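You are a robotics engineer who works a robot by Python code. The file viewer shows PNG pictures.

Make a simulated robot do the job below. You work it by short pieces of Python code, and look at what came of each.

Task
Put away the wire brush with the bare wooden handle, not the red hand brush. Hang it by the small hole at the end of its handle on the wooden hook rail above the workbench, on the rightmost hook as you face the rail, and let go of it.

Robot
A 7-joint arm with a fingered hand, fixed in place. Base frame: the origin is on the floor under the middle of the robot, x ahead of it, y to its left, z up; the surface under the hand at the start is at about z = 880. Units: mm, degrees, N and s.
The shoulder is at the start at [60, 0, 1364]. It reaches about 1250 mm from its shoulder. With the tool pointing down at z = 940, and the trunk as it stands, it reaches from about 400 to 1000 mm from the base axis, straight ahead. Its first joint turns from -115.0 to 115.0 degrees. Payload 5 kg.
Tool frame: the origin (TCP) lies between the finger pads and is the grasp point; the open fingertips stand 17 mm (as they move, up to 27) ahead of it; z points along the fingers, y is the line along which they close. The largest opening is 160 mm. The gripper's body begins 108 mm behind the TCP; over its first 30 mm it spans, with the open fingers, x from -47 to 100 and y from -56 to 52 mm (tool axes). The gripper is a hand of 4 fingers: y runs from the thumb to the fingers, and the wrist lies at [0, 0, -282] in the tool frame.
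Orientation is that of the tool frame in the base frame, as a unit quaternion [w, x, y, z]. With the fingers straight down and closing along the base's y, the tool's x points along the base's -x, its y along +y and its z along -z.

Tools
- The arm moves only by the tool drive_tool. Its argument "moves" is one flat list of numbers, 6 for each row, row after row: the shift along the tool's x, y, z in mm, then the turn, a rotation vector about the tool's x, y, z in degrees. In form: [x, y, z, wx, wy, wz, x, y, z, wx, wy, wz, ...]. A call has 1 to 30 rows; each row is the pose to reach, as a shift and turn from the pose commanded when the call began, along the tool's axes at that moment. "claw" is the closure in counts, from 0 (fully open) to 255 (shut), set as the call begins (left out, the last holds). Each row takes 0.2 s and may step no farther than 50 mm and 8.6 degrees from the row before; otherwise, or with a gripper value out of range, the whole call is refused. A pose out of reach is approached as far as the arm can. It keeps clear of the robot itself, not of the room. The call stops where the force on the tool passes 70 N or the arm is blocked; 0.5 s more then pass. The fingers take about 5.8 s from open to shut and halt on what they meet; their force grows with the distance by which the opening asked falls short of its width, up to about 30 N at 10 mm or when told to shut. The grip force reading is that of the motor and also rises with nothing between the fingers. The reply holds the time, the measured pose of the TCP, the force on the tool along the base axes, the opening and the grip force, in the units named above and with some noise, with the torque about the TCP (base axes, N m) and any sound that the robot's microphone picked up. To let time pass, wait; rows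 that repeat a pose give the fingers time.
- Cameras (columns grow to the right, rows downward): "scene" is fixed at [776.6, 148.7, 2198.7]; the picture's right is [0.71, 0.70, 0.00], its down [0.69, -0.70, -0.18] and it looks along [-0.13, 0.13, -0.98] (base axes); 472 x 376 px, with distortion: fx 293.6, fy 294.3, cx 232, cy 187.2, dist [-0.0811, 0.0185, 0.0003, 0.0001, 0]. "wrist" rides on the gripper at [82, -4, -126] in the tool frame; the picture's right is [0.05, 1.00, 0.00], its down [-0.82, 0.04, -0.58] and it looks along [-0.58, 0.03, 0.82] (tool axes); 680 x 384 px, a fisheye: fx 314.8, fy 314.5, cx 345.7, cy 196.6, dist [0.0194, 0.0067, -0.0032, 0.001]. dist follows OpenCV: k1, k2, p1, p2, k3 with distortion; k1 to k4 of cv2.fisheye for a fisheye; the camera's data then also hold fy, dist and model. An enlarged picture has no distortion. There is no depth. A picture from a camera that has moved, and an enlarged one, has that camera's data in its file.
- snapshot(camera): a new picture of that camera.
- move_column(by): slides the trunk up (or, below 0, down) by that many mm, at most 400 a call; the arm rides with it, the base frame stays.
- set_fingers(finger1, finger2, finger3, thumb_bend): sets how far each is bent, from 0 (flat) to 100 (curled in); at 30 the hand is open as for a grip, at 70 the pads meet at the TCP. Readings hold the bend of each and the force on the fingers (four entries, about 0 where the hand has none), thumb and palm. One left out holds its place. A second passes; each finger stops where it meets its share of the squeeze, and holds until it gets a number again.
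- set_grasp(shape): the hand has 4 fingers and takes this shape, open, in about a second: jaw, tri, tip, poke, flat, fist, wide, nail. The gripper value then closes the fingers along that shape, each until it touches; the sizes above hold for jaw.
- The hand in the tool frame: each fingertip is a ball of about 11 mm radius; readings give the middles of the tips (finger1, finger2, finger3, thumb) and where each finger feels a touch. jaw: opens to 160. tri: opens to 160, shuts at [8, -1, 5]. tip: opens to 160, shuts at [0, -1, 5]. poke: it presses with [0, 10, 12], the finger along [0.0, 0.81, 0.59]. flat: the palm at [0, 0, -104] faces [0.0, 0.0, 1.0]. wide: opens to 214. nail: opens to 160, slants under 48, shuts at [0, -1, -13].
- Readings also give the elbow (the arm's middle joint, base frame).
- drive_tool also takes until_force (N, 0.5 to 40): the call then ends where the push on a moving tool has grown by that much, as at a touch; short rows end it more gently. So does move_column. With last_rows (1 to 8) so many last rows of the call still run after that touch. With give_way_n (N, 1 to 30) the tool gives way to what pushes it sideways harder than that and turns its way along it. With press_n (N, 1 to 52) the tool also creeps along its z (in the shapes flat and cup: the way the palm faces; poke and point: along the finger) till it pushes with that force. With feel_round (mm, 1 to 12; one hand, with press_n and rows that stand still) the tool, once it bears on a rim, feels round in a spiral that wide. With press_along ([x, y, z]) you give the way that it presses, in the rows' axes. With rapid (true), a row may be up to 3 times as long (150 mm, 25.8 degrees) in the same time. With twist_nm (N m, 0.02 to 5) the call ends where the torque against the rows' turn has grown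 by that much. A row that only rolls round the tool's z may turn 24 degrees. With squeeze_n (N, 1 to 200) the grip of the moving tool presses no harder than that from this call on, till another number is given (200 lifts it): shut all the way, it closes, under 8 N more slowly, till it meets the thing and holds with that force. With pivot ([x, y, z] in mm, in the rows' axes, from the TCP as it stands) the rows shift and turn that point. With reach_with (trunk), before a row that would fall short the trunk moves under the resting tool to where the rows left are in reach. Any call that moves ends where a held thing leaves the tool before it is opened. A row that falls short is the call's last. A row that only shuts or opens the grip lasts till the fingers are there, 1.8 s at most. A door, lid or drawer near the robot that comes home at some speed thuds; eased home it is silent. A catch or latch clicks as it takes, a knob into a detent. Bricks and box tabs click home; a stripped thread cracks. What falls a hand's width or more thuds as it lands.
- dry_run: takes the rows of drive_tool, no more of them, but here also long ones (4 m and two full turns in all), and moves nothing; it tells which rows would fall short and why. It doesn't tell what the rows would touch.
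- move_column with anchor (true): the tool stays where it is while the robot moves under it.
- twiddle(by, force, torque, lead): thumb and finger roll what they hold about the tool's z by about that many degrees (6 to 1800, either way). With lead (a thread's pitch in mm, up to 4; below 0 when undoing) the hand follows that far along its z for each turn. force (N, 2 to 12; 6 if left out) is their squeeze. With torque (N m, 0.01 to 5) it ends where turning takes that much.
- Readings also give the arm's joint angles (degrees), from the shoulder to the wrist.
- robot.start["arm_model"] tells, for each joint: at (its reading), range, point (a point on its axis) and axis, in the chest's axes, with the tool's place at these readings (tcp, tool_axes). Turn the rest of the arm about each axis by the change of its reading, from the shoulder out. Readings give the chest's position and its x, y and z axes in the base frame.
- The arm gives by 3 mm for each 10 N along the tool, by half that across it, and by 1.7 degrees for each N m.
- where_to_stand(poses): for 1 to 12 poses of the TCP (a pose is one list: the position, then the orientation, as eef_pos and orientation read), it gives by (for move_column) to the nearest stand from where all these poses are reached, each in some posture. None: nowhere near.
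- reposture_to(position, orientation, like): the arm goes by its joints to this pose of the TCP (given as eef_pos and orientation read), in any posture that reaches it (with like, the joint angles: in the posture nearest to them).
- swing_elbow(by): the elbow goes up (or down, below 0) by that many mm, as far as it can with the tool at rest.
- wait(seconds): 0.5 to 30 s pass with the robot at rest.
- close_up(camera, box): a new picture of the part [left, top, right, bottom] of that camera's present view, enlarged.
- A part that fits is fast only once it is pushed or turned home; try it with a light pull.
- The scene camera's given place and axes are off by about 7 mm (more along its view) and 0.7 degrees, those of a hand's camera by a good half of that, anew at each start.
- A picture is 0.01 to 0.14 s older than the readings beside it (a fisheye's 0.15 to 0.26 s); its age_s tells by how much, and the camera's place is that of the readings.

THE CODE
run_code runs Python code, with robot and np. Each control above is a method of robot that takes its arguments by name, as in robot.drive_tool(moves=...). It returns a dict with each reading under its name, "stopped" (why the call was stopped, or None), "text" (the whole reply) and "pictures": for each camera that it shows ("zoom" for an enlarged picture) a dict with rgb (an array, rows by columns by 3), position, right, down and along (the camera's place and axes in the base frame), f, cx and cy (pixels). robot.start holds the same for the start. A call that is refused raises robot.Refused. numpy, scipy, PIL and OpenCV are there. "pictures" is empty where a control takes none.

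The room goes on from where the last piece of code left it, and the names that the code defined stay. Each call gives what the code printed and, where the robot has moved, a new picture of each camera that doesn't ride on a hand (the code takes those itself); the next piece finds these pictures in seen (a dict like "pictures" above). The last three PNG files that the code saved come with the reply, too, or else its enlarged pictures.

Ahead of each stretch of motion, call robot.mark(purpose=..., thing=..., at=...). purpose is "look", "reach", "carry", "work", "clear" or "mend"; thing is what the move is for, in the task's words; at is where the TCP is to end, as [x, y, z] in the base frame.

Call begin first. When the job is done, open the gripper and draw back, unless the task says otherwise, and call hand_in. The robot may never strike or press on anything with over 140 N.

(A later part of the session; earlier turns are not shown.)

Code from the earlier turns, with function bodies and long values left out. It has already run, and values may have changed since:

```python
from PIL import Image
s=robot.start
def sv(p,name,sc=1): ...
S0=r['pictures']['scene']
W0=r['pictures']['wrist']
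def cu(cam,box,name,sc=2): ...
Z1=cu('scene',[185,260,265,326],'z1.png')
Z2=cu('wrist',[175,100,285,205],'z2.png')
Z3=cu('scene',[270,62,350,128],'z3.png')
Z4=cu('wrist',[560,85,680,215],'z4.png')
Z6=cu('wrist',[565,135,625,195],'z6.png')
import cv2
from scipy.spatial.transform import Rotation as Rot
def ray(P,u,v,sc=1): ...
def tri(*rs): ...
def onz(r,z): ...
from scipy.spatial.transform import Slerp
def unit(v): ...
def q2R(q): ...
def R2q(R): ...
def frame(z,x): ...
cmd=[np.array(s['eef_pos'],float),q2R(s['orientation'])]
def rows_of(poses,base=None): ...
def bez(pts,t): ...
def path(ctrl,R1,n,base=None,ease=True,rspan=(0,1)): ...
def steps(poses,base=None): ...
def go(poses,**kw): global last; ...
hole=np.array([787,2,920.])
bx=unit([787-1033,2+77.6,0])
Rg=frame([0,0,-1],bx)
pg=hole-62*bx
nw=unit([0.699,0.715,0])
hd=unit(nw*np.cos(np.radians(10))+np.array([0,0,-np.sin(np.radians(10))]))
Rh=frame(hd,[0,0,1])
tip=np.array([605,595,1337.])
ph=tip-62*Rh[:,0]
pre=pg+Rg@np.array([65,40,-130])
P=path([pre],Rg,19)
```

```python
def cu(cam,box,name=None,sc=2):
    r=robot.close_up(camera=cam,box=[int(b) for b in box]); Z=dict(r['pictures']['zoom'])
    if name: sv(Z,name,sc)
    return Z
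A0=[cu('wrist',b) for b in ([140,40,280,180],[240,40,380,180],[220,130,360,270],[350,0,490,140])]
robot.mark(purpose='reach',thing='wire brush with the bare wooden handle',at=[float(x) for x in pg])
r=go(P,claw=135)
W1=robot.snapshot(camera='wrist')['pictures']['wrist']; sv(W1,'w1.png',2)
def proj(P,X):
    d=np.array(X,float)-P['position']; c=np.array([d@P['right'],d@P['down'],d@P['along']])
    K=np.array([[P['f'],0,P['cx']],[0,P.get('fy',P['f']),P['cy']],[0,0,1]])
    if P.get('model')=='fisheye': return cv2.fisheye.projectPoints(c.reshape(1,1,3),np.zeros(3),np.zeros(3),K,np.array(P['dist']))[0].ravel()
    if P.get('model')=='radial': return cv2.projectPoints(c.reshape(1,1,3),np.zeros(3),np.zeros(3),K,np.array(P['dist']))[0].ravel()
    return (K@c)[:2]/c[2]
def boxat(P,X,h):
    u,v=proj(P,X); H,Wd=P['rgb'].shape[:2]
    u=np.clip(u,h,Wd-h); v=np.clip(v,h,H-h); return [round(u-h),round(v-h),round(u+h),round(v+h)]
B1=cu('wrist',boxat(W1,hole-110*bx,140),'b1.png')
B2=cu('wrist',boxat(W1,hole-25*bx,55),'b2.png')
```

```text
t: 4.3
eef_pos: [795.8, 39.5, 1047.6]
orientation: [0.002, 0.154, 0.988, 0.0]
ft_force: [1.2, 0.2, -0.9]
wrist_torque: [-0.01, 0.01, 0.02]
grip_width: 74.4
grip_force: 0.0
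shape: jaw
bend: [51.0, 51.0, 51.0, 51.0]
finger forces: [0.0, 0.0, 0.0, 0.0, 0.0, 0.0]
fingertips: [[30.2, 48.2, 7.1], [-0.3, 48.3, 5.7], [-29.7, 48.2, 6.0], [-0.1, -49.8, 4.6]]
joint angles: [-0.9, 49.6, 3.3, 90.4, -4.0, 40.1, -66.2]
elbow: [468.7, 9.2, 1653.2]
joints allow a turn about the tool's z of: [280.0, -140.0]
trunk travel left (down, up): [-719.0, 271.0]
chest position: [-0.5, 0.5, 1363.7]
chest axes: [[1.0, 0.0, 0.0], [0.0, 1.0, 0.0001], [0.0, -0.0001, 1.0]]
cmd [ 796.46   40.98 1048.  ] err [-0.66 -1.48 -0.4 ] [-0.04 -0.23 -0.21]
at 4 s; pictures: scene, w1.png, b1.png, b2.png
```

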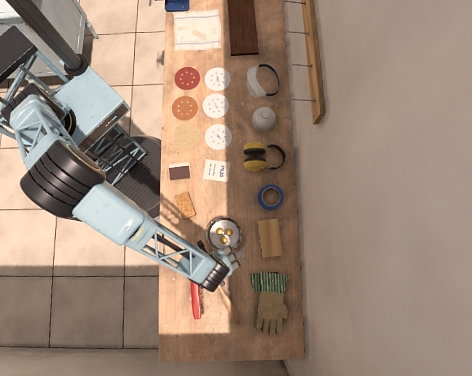

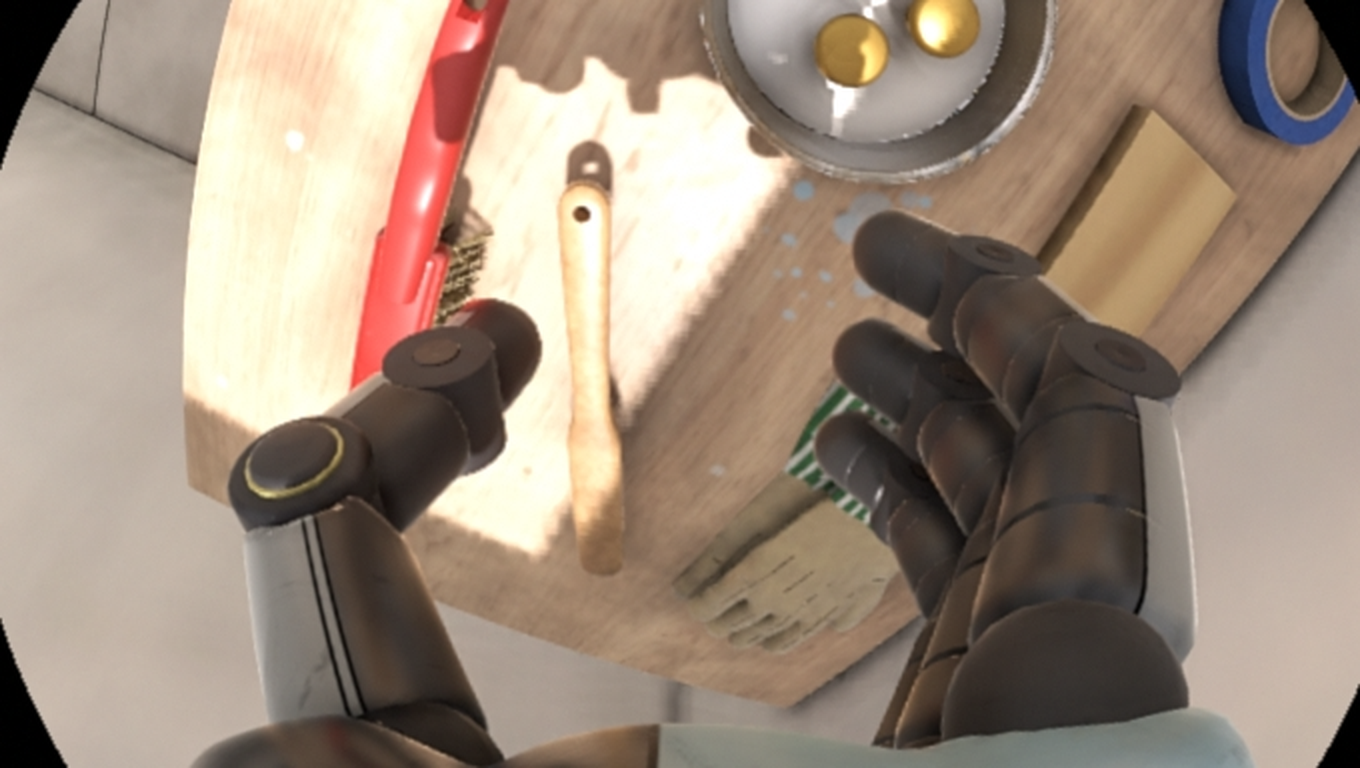

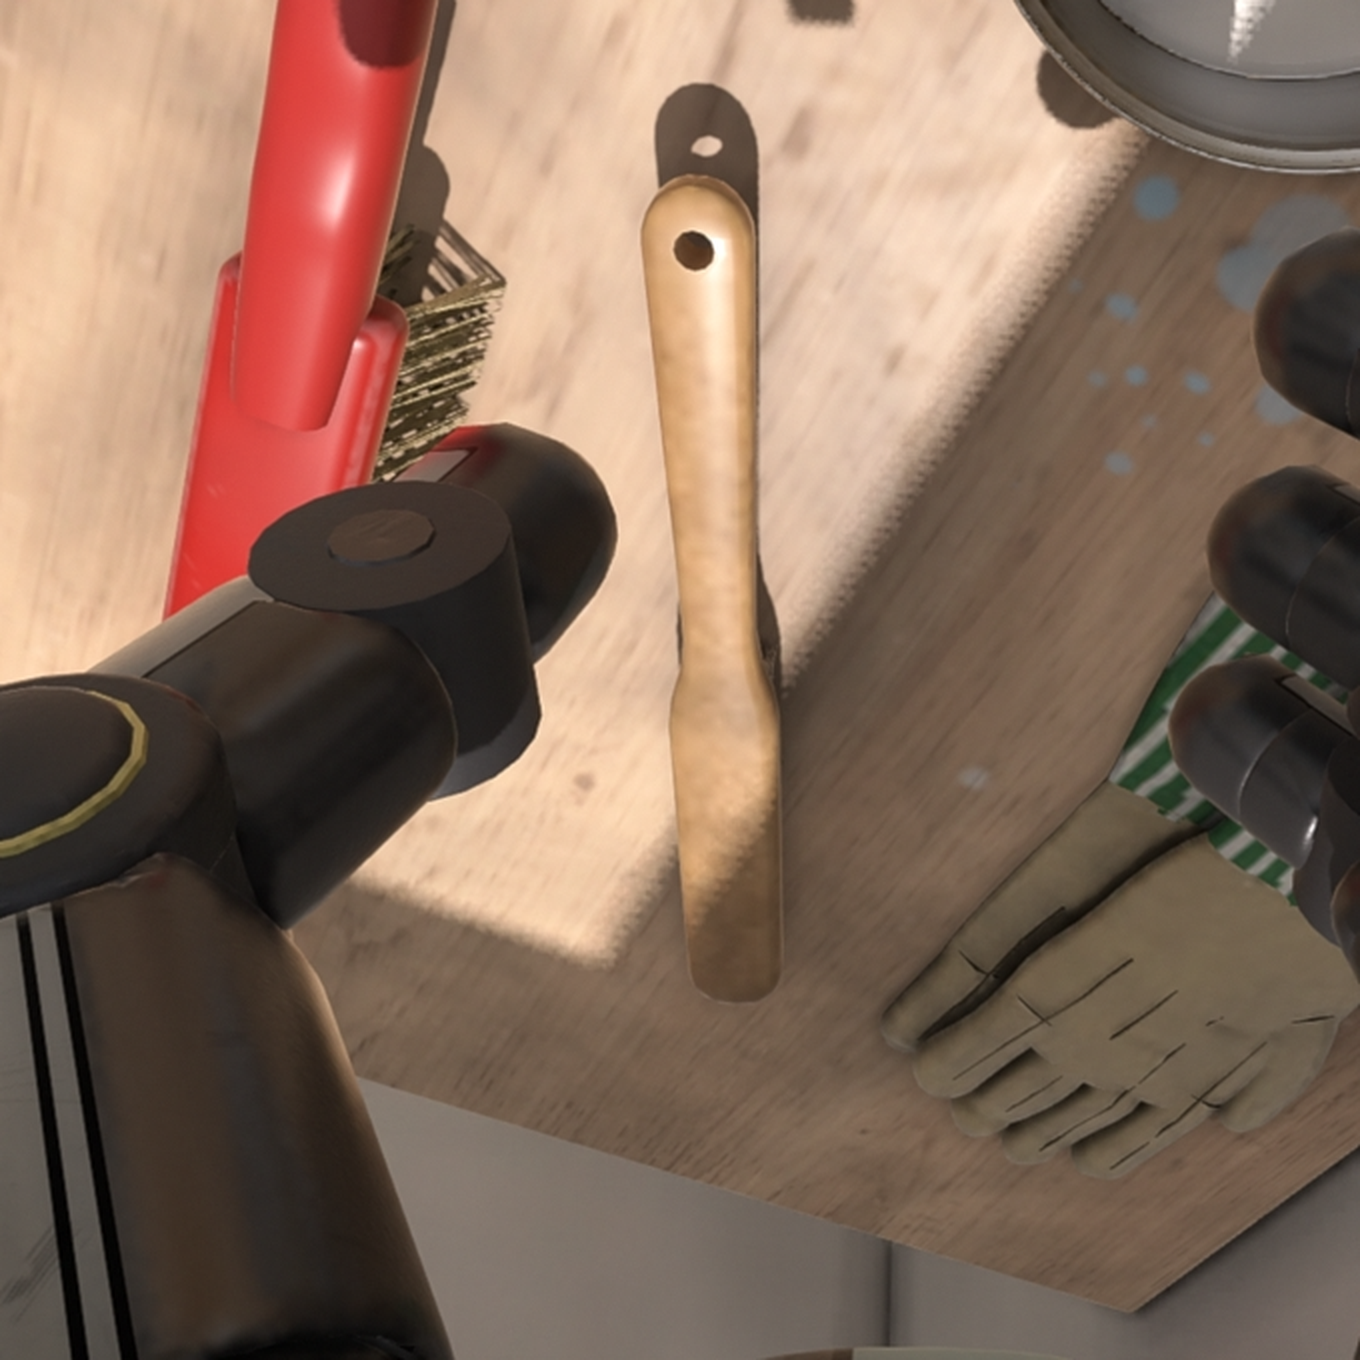

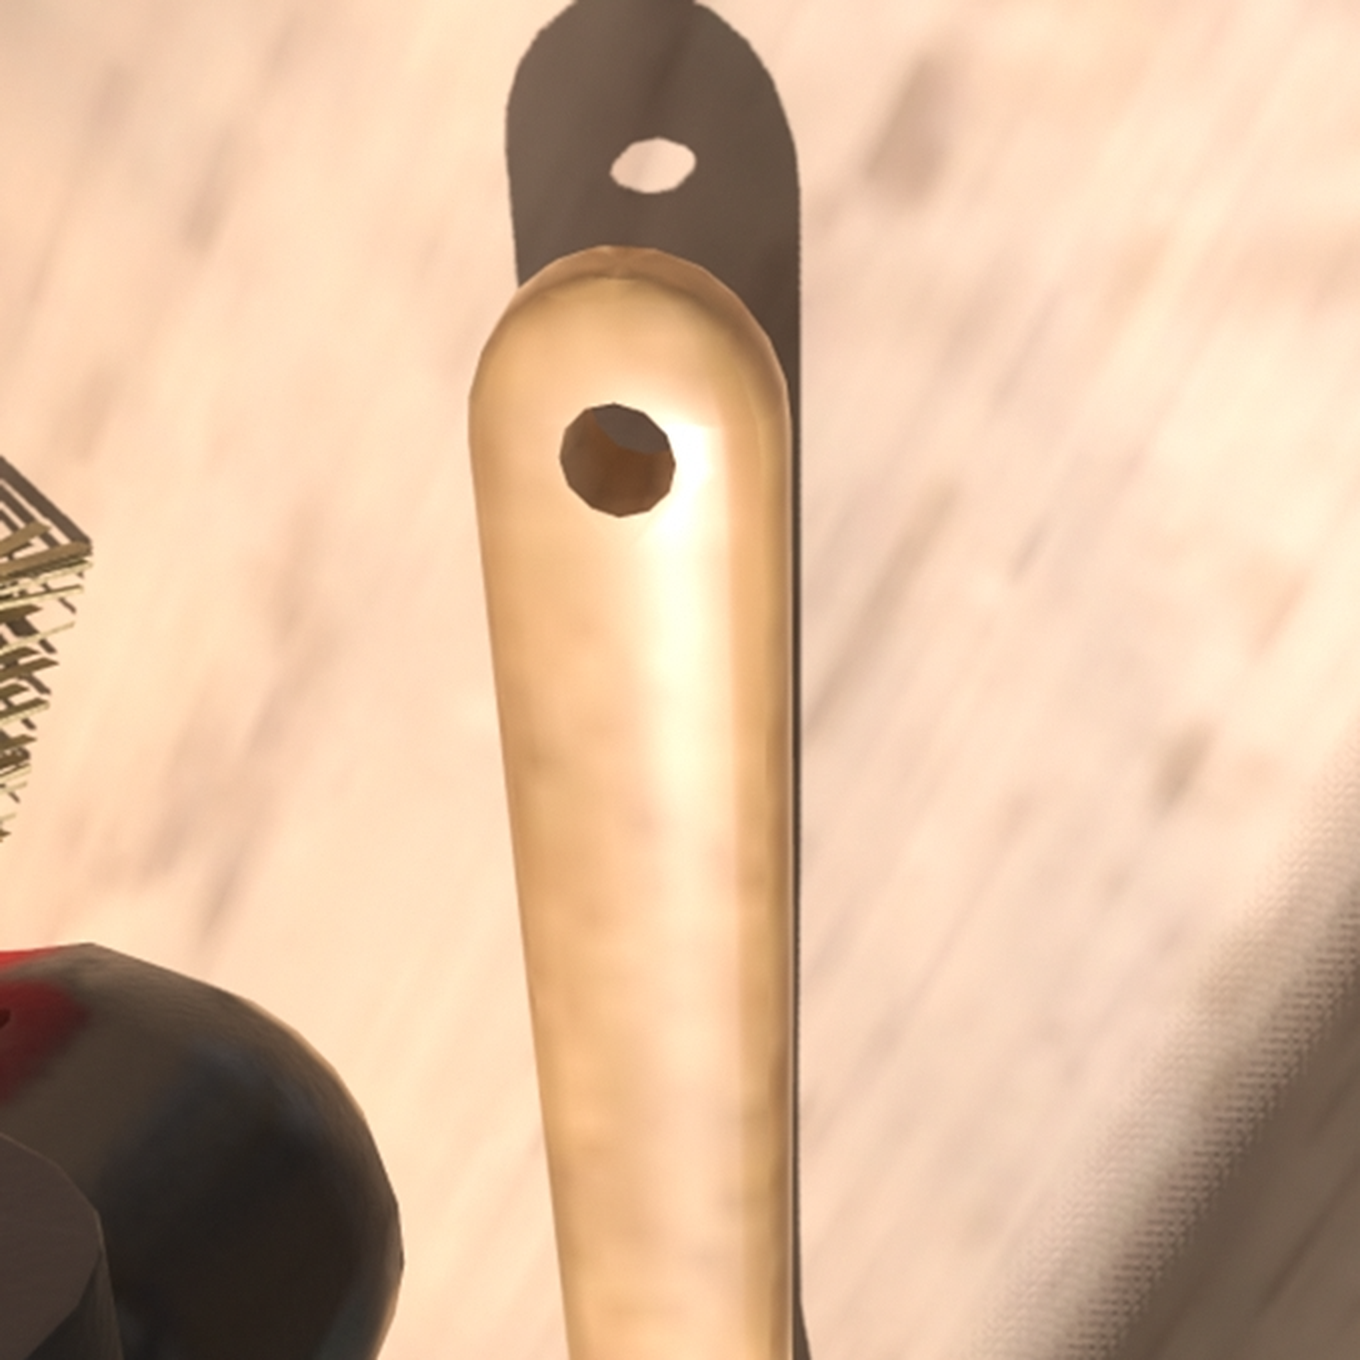

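```python
from scipy.optimize import least_squares
def isw(P): return abs(P['position'][2]-2198.7)>1
def corr(P,c):
    # c: 6 numbers in camera axes (mm, deg)
    Q=dict(P); C=np.c_[P['right'],P['down'],P['along']]
    C2=C@Rot.from_rotvec(c[3:6],degrees=True).as_matrix()
    Q['position']=P['position']+C@c[:3]; Q['right'],Q['down'],Q['along']=C2.T
    return Q
obs={
 'hole':[(Z1,303,95),(Z2,737,404),(B2,617.5,460)],
 'tknot':[(Z1,422,603),(Z2,495,905),(B1,584,781)],
 'tspot':[(Z1,697,421),(Z2,957,1018),(B1,973,777)],
 'ts2':[(Z1,624,110),(Z2,1150,706),(B1,1118,463)],
 'ts3':[(Z1,559,17),(Z2,1163,555),(B1,1121,306)],
 'ts4':[(Z1,595,50),(Z2,1173,623),(B1,1135,375)],
 'ts5':[(Z1,631,34),(Z2,1233,646),(B1,1197,382)],
 'ts6':[(Z1,663,64),(Z2,1239,706),(B1,1206,439)],
 'tsh':[(Z2,784,299),(B2,653,165)],
 'tcorner':[(S0,763*2/2.5,894*2/2.5),(W0,524,522),(B1,1131,1311)],
 'tip':[(Z3,272,433),(Z6,447,461)],
 'base':[(Z3,516,445),(Z6,547,890)],
 'tip2':[(Z3,248,39),(Z4,868,382)],
 'base2':[(Z3,485,56),(Z4,829,619)],
}
def bundle(obs,extra=None):
    names=list(obs); X0=np.concatenate([tri(*[ray(P,u,v,2) for P,u,v in obs[n]])[0] for n in names])
    def res(x):
        cs,cw,zt=x[:6],x[6:12],x[12]; X=dict(zip(names,x[13:].reshape(-1,3)))
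        r=list(cs/np.array([5,5,8,.5,.5,.5]))+list(cw/np.array([2.5,2.5,3.5,.3,.3,.3]))+[(zt-880)/5]
        for n in names:
            for P,u,v in obs[n]:
                o,d=ray(corr(P,cw if isw(P) else cs),u,v,2); e=X[n]-o; L=np.linalg.norm(e)
                sg=np.hypot(0.3,L*0.6/P['f'])
                r+=list(np.cross(e,d)/sg)
            if n[0]=='t' and not n.startswith('tip'): r.append((X[n][2]-zt)/0.5)
        r+=[(X['tip'][2]-X['tip2'][2])/0.3,(X['base'][2]-X['base2'][2])/0.3]
        if extra: r+=extra(cs,cw,X)
        return np.array(r)
    so=least_squares(res,np.r_[np.zeros(12),880,X0],loss='soft_l1'); x=so.x
    sd=np.sqrt(np.diag(np.linalg.inv(so.jac.T@so.jac)))
    print('cost',so.cost,'cs',x[:6],'cw',x[6:12],sd[6:12],'zt',x[12])
    X=dict(zip(names,x[13:].reshape(-1,3))); SD=dict(zip(names,sd[13:].reshape(-1,3)))
    for n in names: print(n,X[n],SD[n],[round(float(np.linalg.norm(np.cross(X[n]-o,d))),2) for o,d in [ray(corr(P,x[6:12] if isw(P) else x[:6]),u,v,2) for P,u,v in obs[n]]])
    return x[:6],x[6:12],X
cs,cw,X=bundle(obs)
# overlay fingertip balls
def overlay(P,r,name,c):
    im=np.array(Image.fromarray(P['rgb']).resize((P['rgb'].shape[1]*2,P['rgb'].shape[0]*2),Image.LANCZOS))
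    R=q2R(r['orientation']);p=np.array(r['eef_pos'])
    for Q,col in ((P,(255,0,0)),(corr(P,c),(0,255,0))):
        for f in r['fingertips']:
            F=p+R@np.array(f); d=unit(F-Q['position']); a=unit(np.cross(d,[1,0.3,0.1])); b=np.cross(d,a)
            for t in np.linspace(0,6.28,40):
                u,v=proj(Q,F+11*(a*np.cos(t)+b*np.sin(t)))*2+0.5; cv2.circle(im,(int(u),int(v)),2,col,-1)
    Image.fromarray(im).save(name)
r1=last
B3=cu('wrist',[200,60,500,300]); overlay(B3,r1,'o.png',cw)
```

```text
cost 11.141268243233807 cs [ 0.39  2.03  5.51 -0.38 -0.11  0.91] cw [ 0.44 -0.42 -6.49 -0.14 -0.31 -0.07] [2.27 2.42 4.85 0.13 0.14 0.24] zt 877.7042725934417
hole [787.94  -7.69 918.67] [3.45 2.5  4.47] [0.15, 0.09, 0.04]
tknot [ 953.43 -115.26  877.72] [3.54 2.85 4.26] [0.23, 0.16, 0.25]
tspot [983.67   6.34 877.62] [3.73 2.9  4.28] [0.14, 0.34, 0.27]
ts2 [883.11  70.59 877.7 ] [3.71 2.68 4.28] [0.14, 0.1, 0.14]
ts3 [839.92  78.51 877.75] [3.68 2.6  4.29] [0.09, 0.21, 0.17]
ts4 [858.98  79.08 877.71] [3.7  2.63 4.29] [0.21, 0.1, 0.1]
ts5 [864.89  93.95 877.7 ] [3.74 2.65 4.29] [0.39, 0.24, 0.23]
ts6 [881.95  94.12 877.72] [3.75 2.68 4.29] [0.11, 0.03, 0.08]
tsh [777.32  -7.23 877.74] [3.45 2.53 4.28] [0.24, 0.11]
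tcorner [1336.59   -1.16  877.64] [5.18 4.1  4.29] [3.6, 9.24, 0.51]
tip [ 609.73  595.47 1330.69] [4.4  4.23 4.66] [0.18, 0.12]
base [ 661.45  648.21 1318.29] [4.61 4.43 4.64] [0.12, 0.06]
tip2 [ 520.85  683.74 1330.64] [4.8  5.09 4.68] [0.16, 0.27]
base2 [ 572.33  736.38 1318.28] [4.94 5.23 4.66] [0.04, 0.09]
at 4 s; pictures: o.png
```

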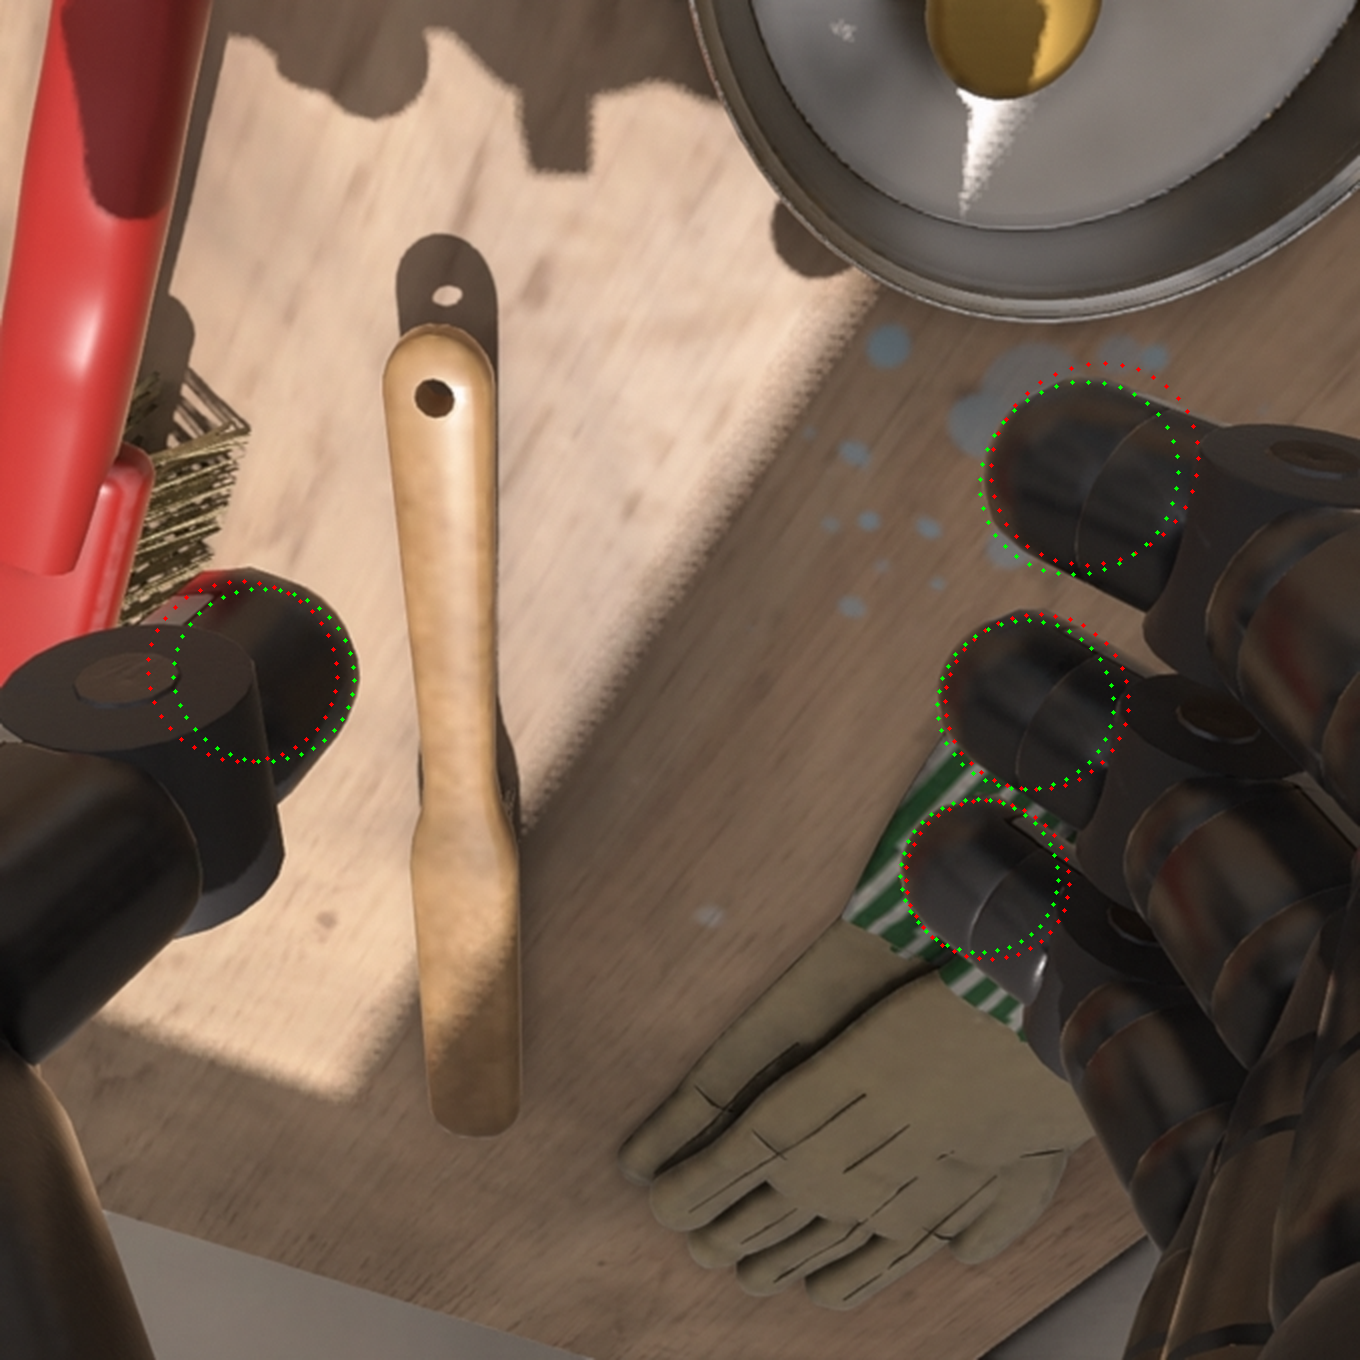

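```python
from scipy.ndimage import map_coordinates, gaussian_filter
def tip_edges(P,r,i,angs,c):
    R=q2R(r['orientation']);p=np.array(r['eef_pos']);F=p+R@np.array(r['fingertips'][i]); Q=corr(P,c)
    g=gaussian_filter(P['rgb'].astype(float).mean(2),1); d=unit(F-Q['position']); a=unit(Q['right']-d*(d@Q['right'])); b=np.cross(d,a); out=[]
    for t in np.radians(angs):
        rs=np.linspace(9,13.5,60); uv=np.array([proj(Q,F+q*(a*np.cos(t)+b*np.sin(t))) for q in rs])
        pr=map_coordinates(g,[uv[:,1],uv[:,0]],order=1); k=np.argmax(np.gradient(pr)); out.append((P,uv[k,0],uv[k,1],F,i))
    return out
E=[]
for i in range(3): E+=tip_edges(B3,r1,i,np.arange(135,271,22.5),cw)
E+=tip_edges(B3,r1,3,np.arange(-50,41,15),cw)
def extra(cs,cw,X):
    dd=[]
    for P,u,v,F,i in E:
        o,d=ray(corr(P,cw),u,v); dd.append(np.linalg.norm(np.cross(F-o,d)))
    dd=np.array(dd); return list((dd-11.1)/0.7)
obs['tcorner']=[(W0,524,522),(B1,1131,1311)]
del obs['tcorner']
cs,cw,X=bundle(obs,extra); print(np.array(extra(cs,cw,X))*0.7)
def cr(P,u,v,sc=2): return ray(corr(P,cw if isw(P) else cs),u,v,sc)
def cp(P,Xp): return proj(corr(P,cw if isw(P) else cs),Xp)
print('head end',tri(cr(Z1,617,728),cr(Z2,622,1213),cr(B1,737,1002)))
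print('shoulder L',tri(cr(Z1,437,447),cr(Z2,613,845),cr(B1,671,715)))
print('shoulder R',tri(cr(Z1,507,411),cr(Z2,734,860),cr(B1,777,712)))
print('neck L',tri(cr(Z1,411,360),cr(Z2,648,765),cr(B1,685,650)))
print('neck R',tri(cr(Z1,453,335),cr(Z2,731,775),cr(B1,759,648)))
zh=X['hole'][2]
for (a,b) in [((470,415),(790,410)),((505,760),(791,750)),((540,1100),(792,1090)),((568,1350),(793,1340))]:
    A=onz(cr(B2,*a),zh-6);B=onz(cr(B2,*b),zh-7); print((A+B)/2,np.linalg.norm(A-B))
for (a,b) in [((684,640),(758,636)),((671,725),(778,720)),((689,965),(780,961))]:
  for z in (zh-7,zh-14):
    A=onz(cr(B1,*a),z);B=onz(cr(B1,*b),z); print((A+B)/2,np.linalg.norm(A-B))
print('hole d',np.linalg.norm(onz(cr(B2,560,458),zh)-onz(cr(B2,676,462),zh)))
for dz in (10,12,14,16): print(dz,onz(cr(B2,645,397),zh-dz)-X['hole'])
```

```text
cost 10.444821199065228 cs [ 0.47  1.98  5.49 -0.43 -0.12  0.91] cw [-0.03  0.38 -6.44 -0.14 -0.33 -0.03] [0.25 0.47 0.83 0.11 0.06 0.19] zt 878.0894775160835
hole [788.5   -8.4  918.88] [0.84 0.64 2.24] [0.13, 0.11, 0.04]
tknot [ 953.9  -116.05  878.09] [1.05 0.69 1.42] [0.31, 0.12, 0.3]
tspot [984.2    5.56 878.  ] [1.08 0.66 1.43] [0.08, 0.33, 0.31]
ts2 [883.69  69.87 878.08] [0.95 0.43 1.44] [0.14, 0.11, 0.16]
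ts3 [840.5   77.82 878.13] [0.87 0.41 1.45] [0.08, 0.18, 0.16]
ts4 [859.56  78.37 878.09] [0.91 0.41 1.45] [0.2, 0.09, 0.11]
ts5 [865.48  93.24 878.08] [0.95 0.43 1.44] [0.4, 0.24, 0.23]
ts6 [882.54  93.4  878.1 ] [0.97 0.43 1.43] [0.11, 0.03, 0.07]
tsh [777.82  -7.89 878.12] [0.66 0.52 1.46] [0.21, 0.1]
tip [ 610.45  594.29 1331.8 ] [1.91 3.17 3.  ] [0.16, 0.11]
base [ 662.11  646.91 1319.42] [2.3  3.28 2.87] [0.13, 0.07]
tip2 [ 521.78  682.38 1331.76] [1.77 4.16 3.02] [0.14, 0.23]
base2 [ 573.19  734.91 1319.41] [2.14 4.22 2.89] [0.04, 0.07]
[-0.31 -0.08 -0.2  -0.15 -0.06 -0.54 -0.63 -0.86 -0.33  0.17  0.51  0.37  0.24  0.5   0.22  0.4   0.07  0.26 -0.27 -0.48  1.57  0.01 -0.15 -0.41 -0.16  0.05
  0.14  0.6 ]
head end (array([1033.42,  -88.45,  909.64]), array([2.2 , 2.4 , 0.33]))
shoulder L (array([915.78, -66.43, 905.93]), array([0.25, 1.18, 0.98]))
shoulder R (array([926.29, -39.82, 897.55]), array([0.3 , 1.21, 1.03]))
neck L (array([885.77, -48.3 , 918.63]), array([0.66, 0.68, 0.12]))
neck R (array([891.39, -30.81, 914.26]), array([1.36, 1.87, 1.45]))
[787.2   -7.95 912.38] 24.132744532101587
[813.57 -16.47 912.38] 22.89984612148872
[843.08 -25.99 912.38] 21.451699855270334
[867.29 -33.68 912.38] 20.086259297631308
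[889.09 -40.68 911.88] 19.607394043749533
[893.67 -43.37 904.88] 20.121839521232403
[916.52 -49.81 911.88] 29.75662145910611
[921.82 -52.74 904.88] 30.53735546693241
[1012.38  -81.66  911.88] 29.592452093653574
[1020.19  -85.42  904.88] 30.36887873725756
hole d 8.619269780070928
10 [ -1.17   1.06 -10.  ]
12 [ -0.63   0.55 -12.  ]
14 [ -0.09   0.04 -14.  ]
16 [  0.45  -0.48 -16.  ]
at 4 s; pictures: none, as the robot has not moved
```

```python
hole=X['hole'].copy(); bx=unit([-0.952,0.306,0]); Rg=frame([0,0,-1],bx)
pg=hole-65*bx+1.0*Rg[:,1]; pg[2]=916.5
print(pg)
for nm,o in {'red corner':[(Z1,180,212),(Z2,452,378),(B1,405,310)],'red joint':[(Z1,159,284),(Z2,357,458),(B1,326,426)],'bristle':[(Z1,220,208),(Z2,552,355),(B1,504,281)]}.items():
    p,e=tri(*[cr(*a) for a in o]); print(nm,p,e,Rg.T@(p-pg))
for uv,z in [((200,660),940),((190,400),940),((243,600),880),((232,400),880),((147,20),960)]:
    p=onz(cr(Z1,*uv),z); print(Rg.T@(p-pg))
P=path([pg+[0,0,85],pg+[0,0,60],pg],Rg,11); print(steps(P)); print([ (Rg.T@(p-pg)).round() for p,R in P])
```

```text
[850.69 -27.34 916.5 ]
red corner [784.19 -71.49 922.43] [1.1  0.73 0.59] [ 49.79 -62.38  -5.93]
red joint [797.69 -91.07 939.27] [0.38 0.54 0.23] [ 30.96 -76.89 -22.77]
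bristle [794.99 -66.85 879.02] [0.7  0.49 0.21] [ 40.94 -54.65  37.48]
[ -92.8  -123.64  -23.5 ]
[-10.83 -85.71 -23.5 ]
[ -91.73 -112.14   36.5 ]
[-24.94 -82.44  36.5 ]
[118.15 -34.9  -43.5 ]
(np.float64(20.577793517847176), np.float64(0.013404813419913683))
[array([  63.,   42., -125.]), array([  49.,   33., -116.]), array([  35.,   24., -104.]), array([ 23.,  15., -91.]), array([ 13.,   9., -78.]), array([  6.,   4., -64.]), array([  2.,   2., -49.]), array([  1.,   0., -34.]), array([  0.,   0., -20.]), array([ 0.,  0., -8.]), array([0., 0., 0.])]
at 4 s; pictures: none, as the robot has not moved
```

```python
def tool_pt(P,r,u,v,axis,val):
    R=q2R(r['orientation']);p=np.array(r['eef_pos']); o,d=cr(P,u,v); o=R.T@(o-p); d=R.T@d; return o+d*(val-o[axis])/d[axis]
for x in (12,16):
    print(x,'open74 distal',tool_pt(W1,r1,437,352,0,x),tool_pt(W1,r1,384,368,0,x),'knuckle',tool_pt(W1,r1,295,457,0,x),tool_pt(W1,r1,230,485,0,x),tool_pt(W1,r1,290,418,0,x))
    print(x,'open160 distal',tool_pt(W0,s,322,348,0,x),'knuckle',tool_pt(W0,s,307,455,0,x))
print(tool_pt(W1,r1,437,352,2,-131))
```

```text
12 open74 distal [ 12.   -57.58 -17.61] [ 12.   -67.89 -24.77] knuckle [ 12.   -74.26 -55.39] [ 12.   -84.56 -64.57] [ 12.   -81.97 -44.07]
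12 open160 distal [ 12.   -91.49 -14.84] knuckle [ 12.   -74.74 -52.87]
16 open74 distal [ 16.   -54.56 -23.95] [ 16.   -64.29 -30.71] knuckle [ 16.   -70.31 -59.63] [ 16.   -80.03 -68.3 ] [ 16.   -77.58 -48.94]
16 open160 distal [ 16.   -86.8  -21.15] knuckle [ 16.   -70.96 -57.11]
[  83.47   -3.57 -131.  ]
at 4 s; pictures: none, as the robot has not moved
```

```python
robot.mark(purpose='reach',thing='wire brush with the bare wooden handle',at=[float(x) for x in pg])
r2=go(P,claw=185)
W2=robot.snapshot(camera='wrist')['pictures']['wrist']; sv(W2,'w2.png',2)
C1=cu('wrist',[200,0,500,300],'c1.png')
C2=cu('wrist',boxat(W2,hole,55),'c2.png')
print(cp(C2,hole)*2+.5)
```

```text
t: 7.0
eef_pos: [850.0, -26.8, 917.3]
orientation: [0.001, 0.154, 0.988, -0.002]
ft_force: [-0.4, -0.1, -1.2]
wrist_torque: [-0.02, -0.02, 0.02]
grip_width: 45.3
grip_force: 0.1
shape: jaw
bend: [59.0, 59.0, 59.0, 59.0]
finger forces: [0.0, 0.1, 0.0, 0.0, 0.0, 0.1]
fingertips: [[30.2, 32.9, 6.4], [-0.3, 33.3, 6.7], [-29.5, 32.9, 6.0], [0.6, -34.3, 4.2]]
joint angles: [4.2, 65.2, 3.6, 76.6, -5.4, 38.3, -70.6]
elbow: [530.5, -31.1, 1535.2]
joints allow a turn about the tool's z of: [280.0, -130.0]
trunk travel left (down, up): [-719.0, 271.0]
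chest position: [-0.4, 0.6, 1363.7]
chest axes: [[1.0, 0.0, 0.0], [0.0, 1.0, 0.0], [0.0, 0.0, 1.0]]
cmd [850.69 -27.34 916.5 ] err [-0.69  0.54  0.8 ] [ 0.21 -0.15 -0.1 ]
[688.91 682.33]
at 7 s; pictures: scene, w2.png, c1.png, c2.png
```

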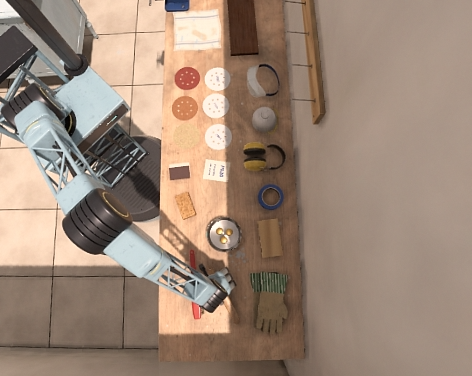

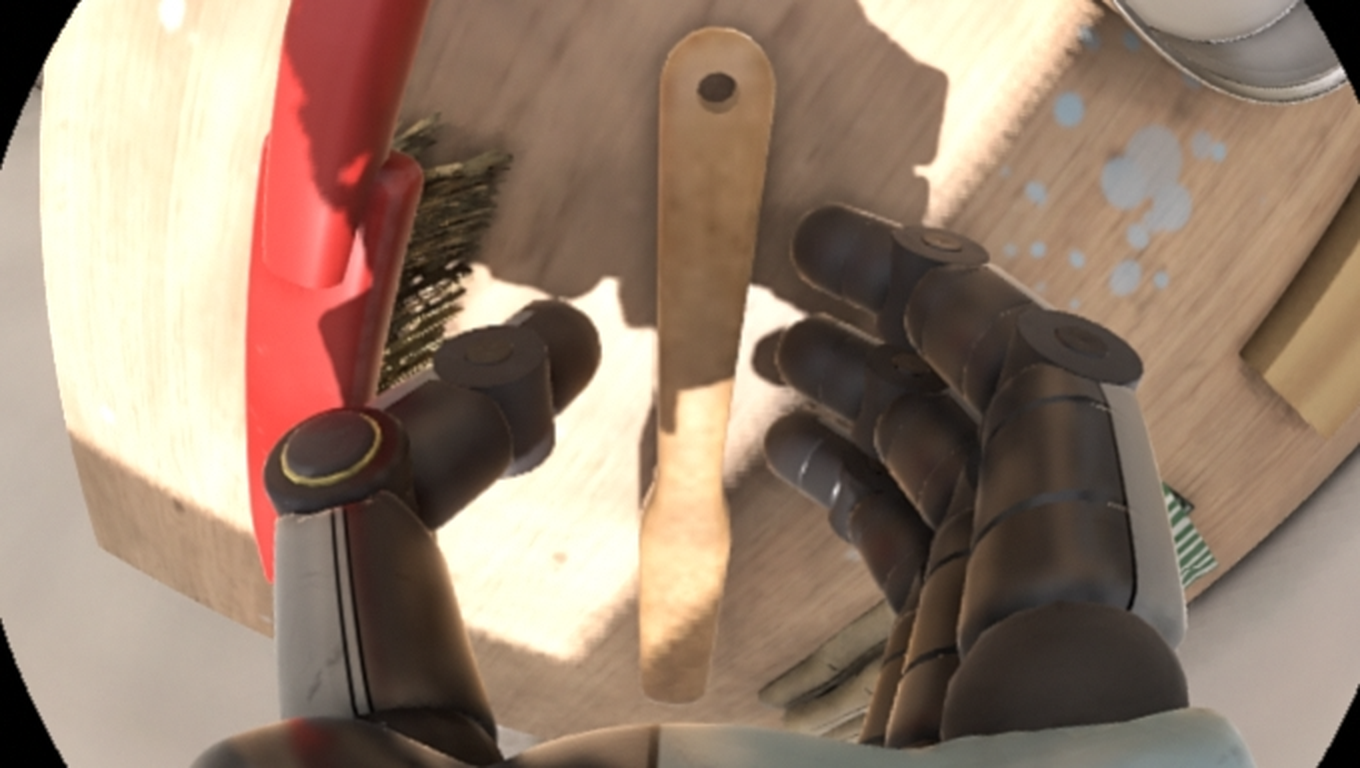

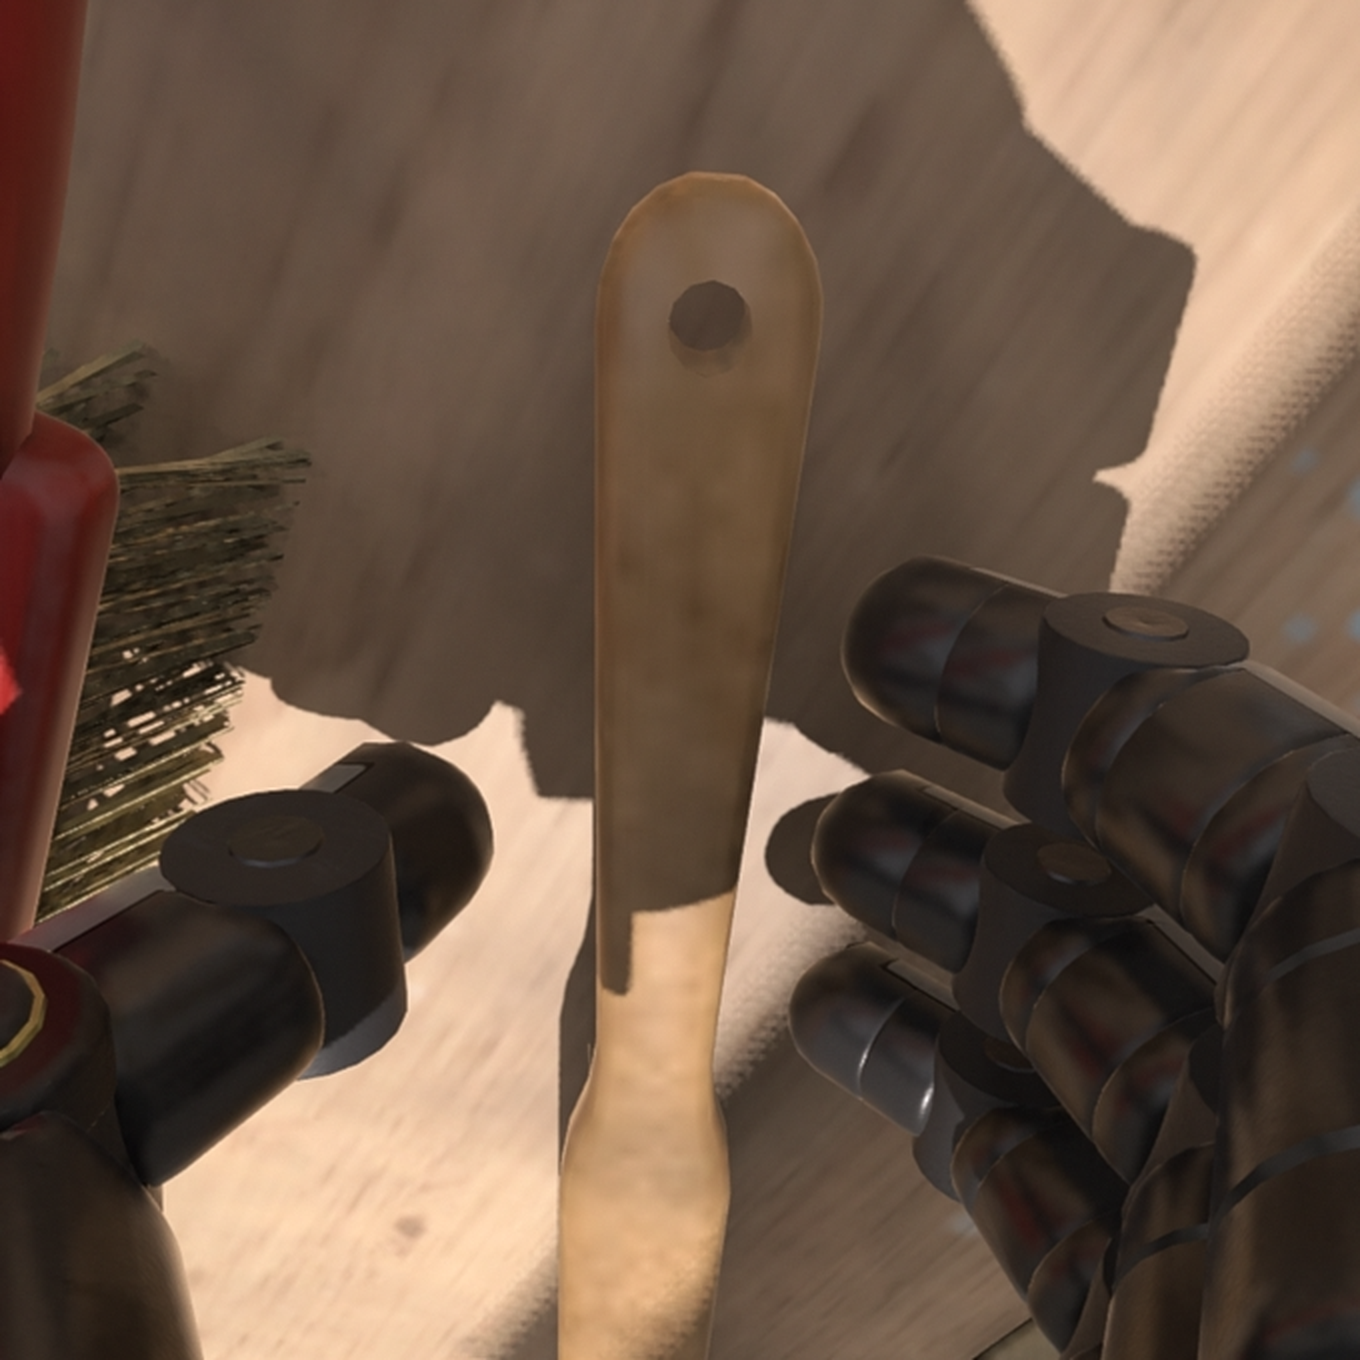

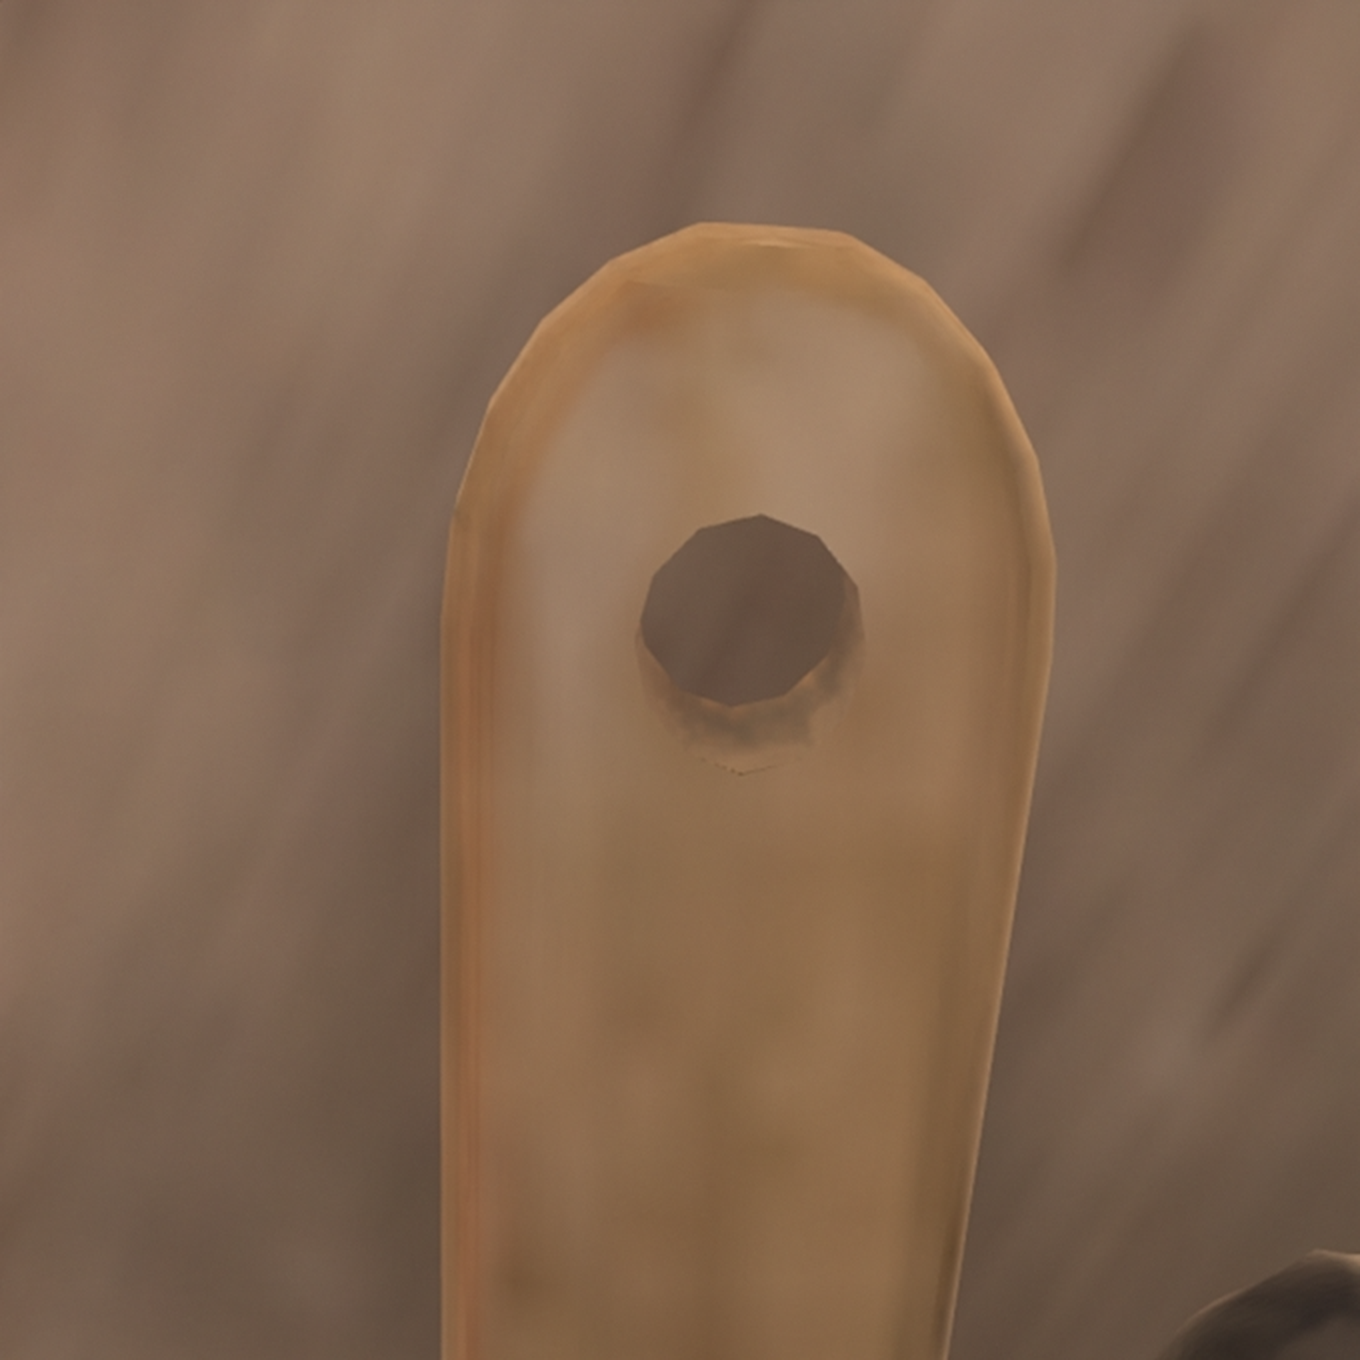

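```python
np.set_printoptions(precision=4)
for Pq in (W1,B1,B2,B3,W2,C1,C2): print(Pq['position'],Pq['along'],Pq['right'])
r=robot.snapshot(camera='wrist'); print(r.keys(),r['text'])
np.set_printoptions(precision=2)
obs['hole'].append((C2,750,646)); obs['tknot'].append((C1,409,1226)); obs['ts3'].append((C1,1303,461)); obs['ts4'].append((C1,1298,629))
obs['ts5'].append((W2,1076,259))
cs,cw,X=bundle(obs,extra)
for z in (908,910,912,914,916):
    print(z,np.linalg.norm(onz(cr(B2,470,415),z)-onz(cr(B2,790,410),z)),np.linalg.norm(onz(cr(C2,447,545),z)-onz(cr(C2,1056,575),z)),
      np.linalg.norm(onz(cr(B2,560,458),z+7)-onz(cr(B2,676,462),z+7)),np.linalg.norm(onz(cr(C2,635,640),z+7)-onz(cr(C2,865,652),z+7)),np.linalg.norm(onz(cr(B2,614,403),z+7)-onz(cr(B2,620,517),z+7)),np.linalg.norm(onz(cr(C2,761,514),z+7)-onz(cr(C2,740,775),z+7)))
for uv in [(596,640),(777,640),(596,850),(742,850),(599,1010),(717,1010)]: print(tool_pt(C1,r2,*uv,2,5))
```

```text
[ 717.8   61.  1173.2] [ 0.5584 -0.1481 -0.8162] [0.2566 0.9665 0.0001]
[ 717.8   61.  1173.2] [ 0.5584 -0.1481 -0.8162] [0.2566 0.9665 0.0001]
[ 717.8   61.  1173.2] [ 0.5584 -0.1481 -0.8162] [0.2566 0.9665 0.0001]
[ 717.8   61.  1173.2] [ 0.5584 -0.1481 -0.8162] [0.2566 0.9665 0.0001]
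[ 771.9   -6.5 1042.3] [ 0.5592 -0.1468 -0.8159] [0.2541 0.9672 0.0002]
[ 771.9   -6.5 1042.3] [ 0.5592 -0.1468 -0.8159] [0.2541 0.9672 0.0002]
[ 771.9   -6.5 1042.3] [ 0.5592 -0.1468 -0.8159] [0.2541 0.9672 0.0002]
dict_keys(['stopped', 'text', 'taken', 'pictures']) taken
cost 81.3085066011808 cs [-0.25  0.35  6.66 -0.48 -0.14  0.74] cw [-0.25  0.9  -6.44  0.   -0.25 -0.25] [0.26 0.52 0.86 0.11 0.06 0.21] zt 877.0647796516179
hole [787.48  -7.14 922.11] [0.71 0.75 2.22] [0.97, 0.57, 0.56, 0.96]
tknot [ 954.44 -115.21  877.25] [1.07 0.72 1.31] [0.21, 0.29, 0.79, 1.47]
tspot [984.18   6.22 877.05] [1.06 0.7  1.36] [0.13, 0.39, 0.37]
ts2 [883.45  70.19 877.09] [0.95 0.45 1.39] [0.29, 0.11, 0.29]
ts3 [839.95  77.84 876.89] [0.92 0.43 1.4 ] [0.36, 0.32, 0.51, 8.86]
ts4 [859.4   78.25 876.43] [0.96 0.46 1.54] [0.66, 0.16, 0.51, 5.04]
ts5 [864.9   93.74 877.4 ] [0.95 0.44 1.41] [0.55, 0.25, 0.45, 2.76]
ts6 [882.21  93.75 877.11] [0.98 0.44 1.38] [0.12, 0.13, 0.22]
tsh [777.89  -8.29 877.08] [0.67 0.53 1.39] [0.1, 0.05]
tip [ 608.42  593.09 1332.53] [1.99 3.18 3.  ] [0.16, 0.11]
base [ 659.77  645.95 1319.81] [2.39 3.26 2.86] [0.15, 0.07]
tip2 [ 519.73  680.64 1332.49] [1.89 4.16 3.02] [0.14, 0.22]
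base2 [ 570.78  733.46 1319.81] [2.27 4.19 2.88] [0.04, 0.06]
908 24.7141345965409 24.587274619494934 8.753967212724449 8.951688084245006 8.75394104001699 9.12487663693597
910 24.53172941608626 24.236225763581306 8.687644411014482 8.817156075779069 8.687618436599555 8.987741834045382
912 24.349324235631606 23.885176907667674 8.621321609304434 8.682624067313096 8.62129583318223 8.850607031154794
914 24.16691905517696 23.534128051754106 8.554998807594435 8.548092058847155 8.554973229764903 8.713472228264207
916 23.984513874722275 23.183079195840477 8.488676005884448 8.413560050381182 8.488650626347464 8.576337425373511
[ 29.14 -10.3    5.  ]
[30.36 12.15  5.  ]
[-1.52 -9.6   5.  ]
[-0.4  10.76  5.  ]
[-30.49  -8.48   5.  ]
[-29.49   9.7    5.  ]
at 7 s; pictures: none, as the robot has not moved
```

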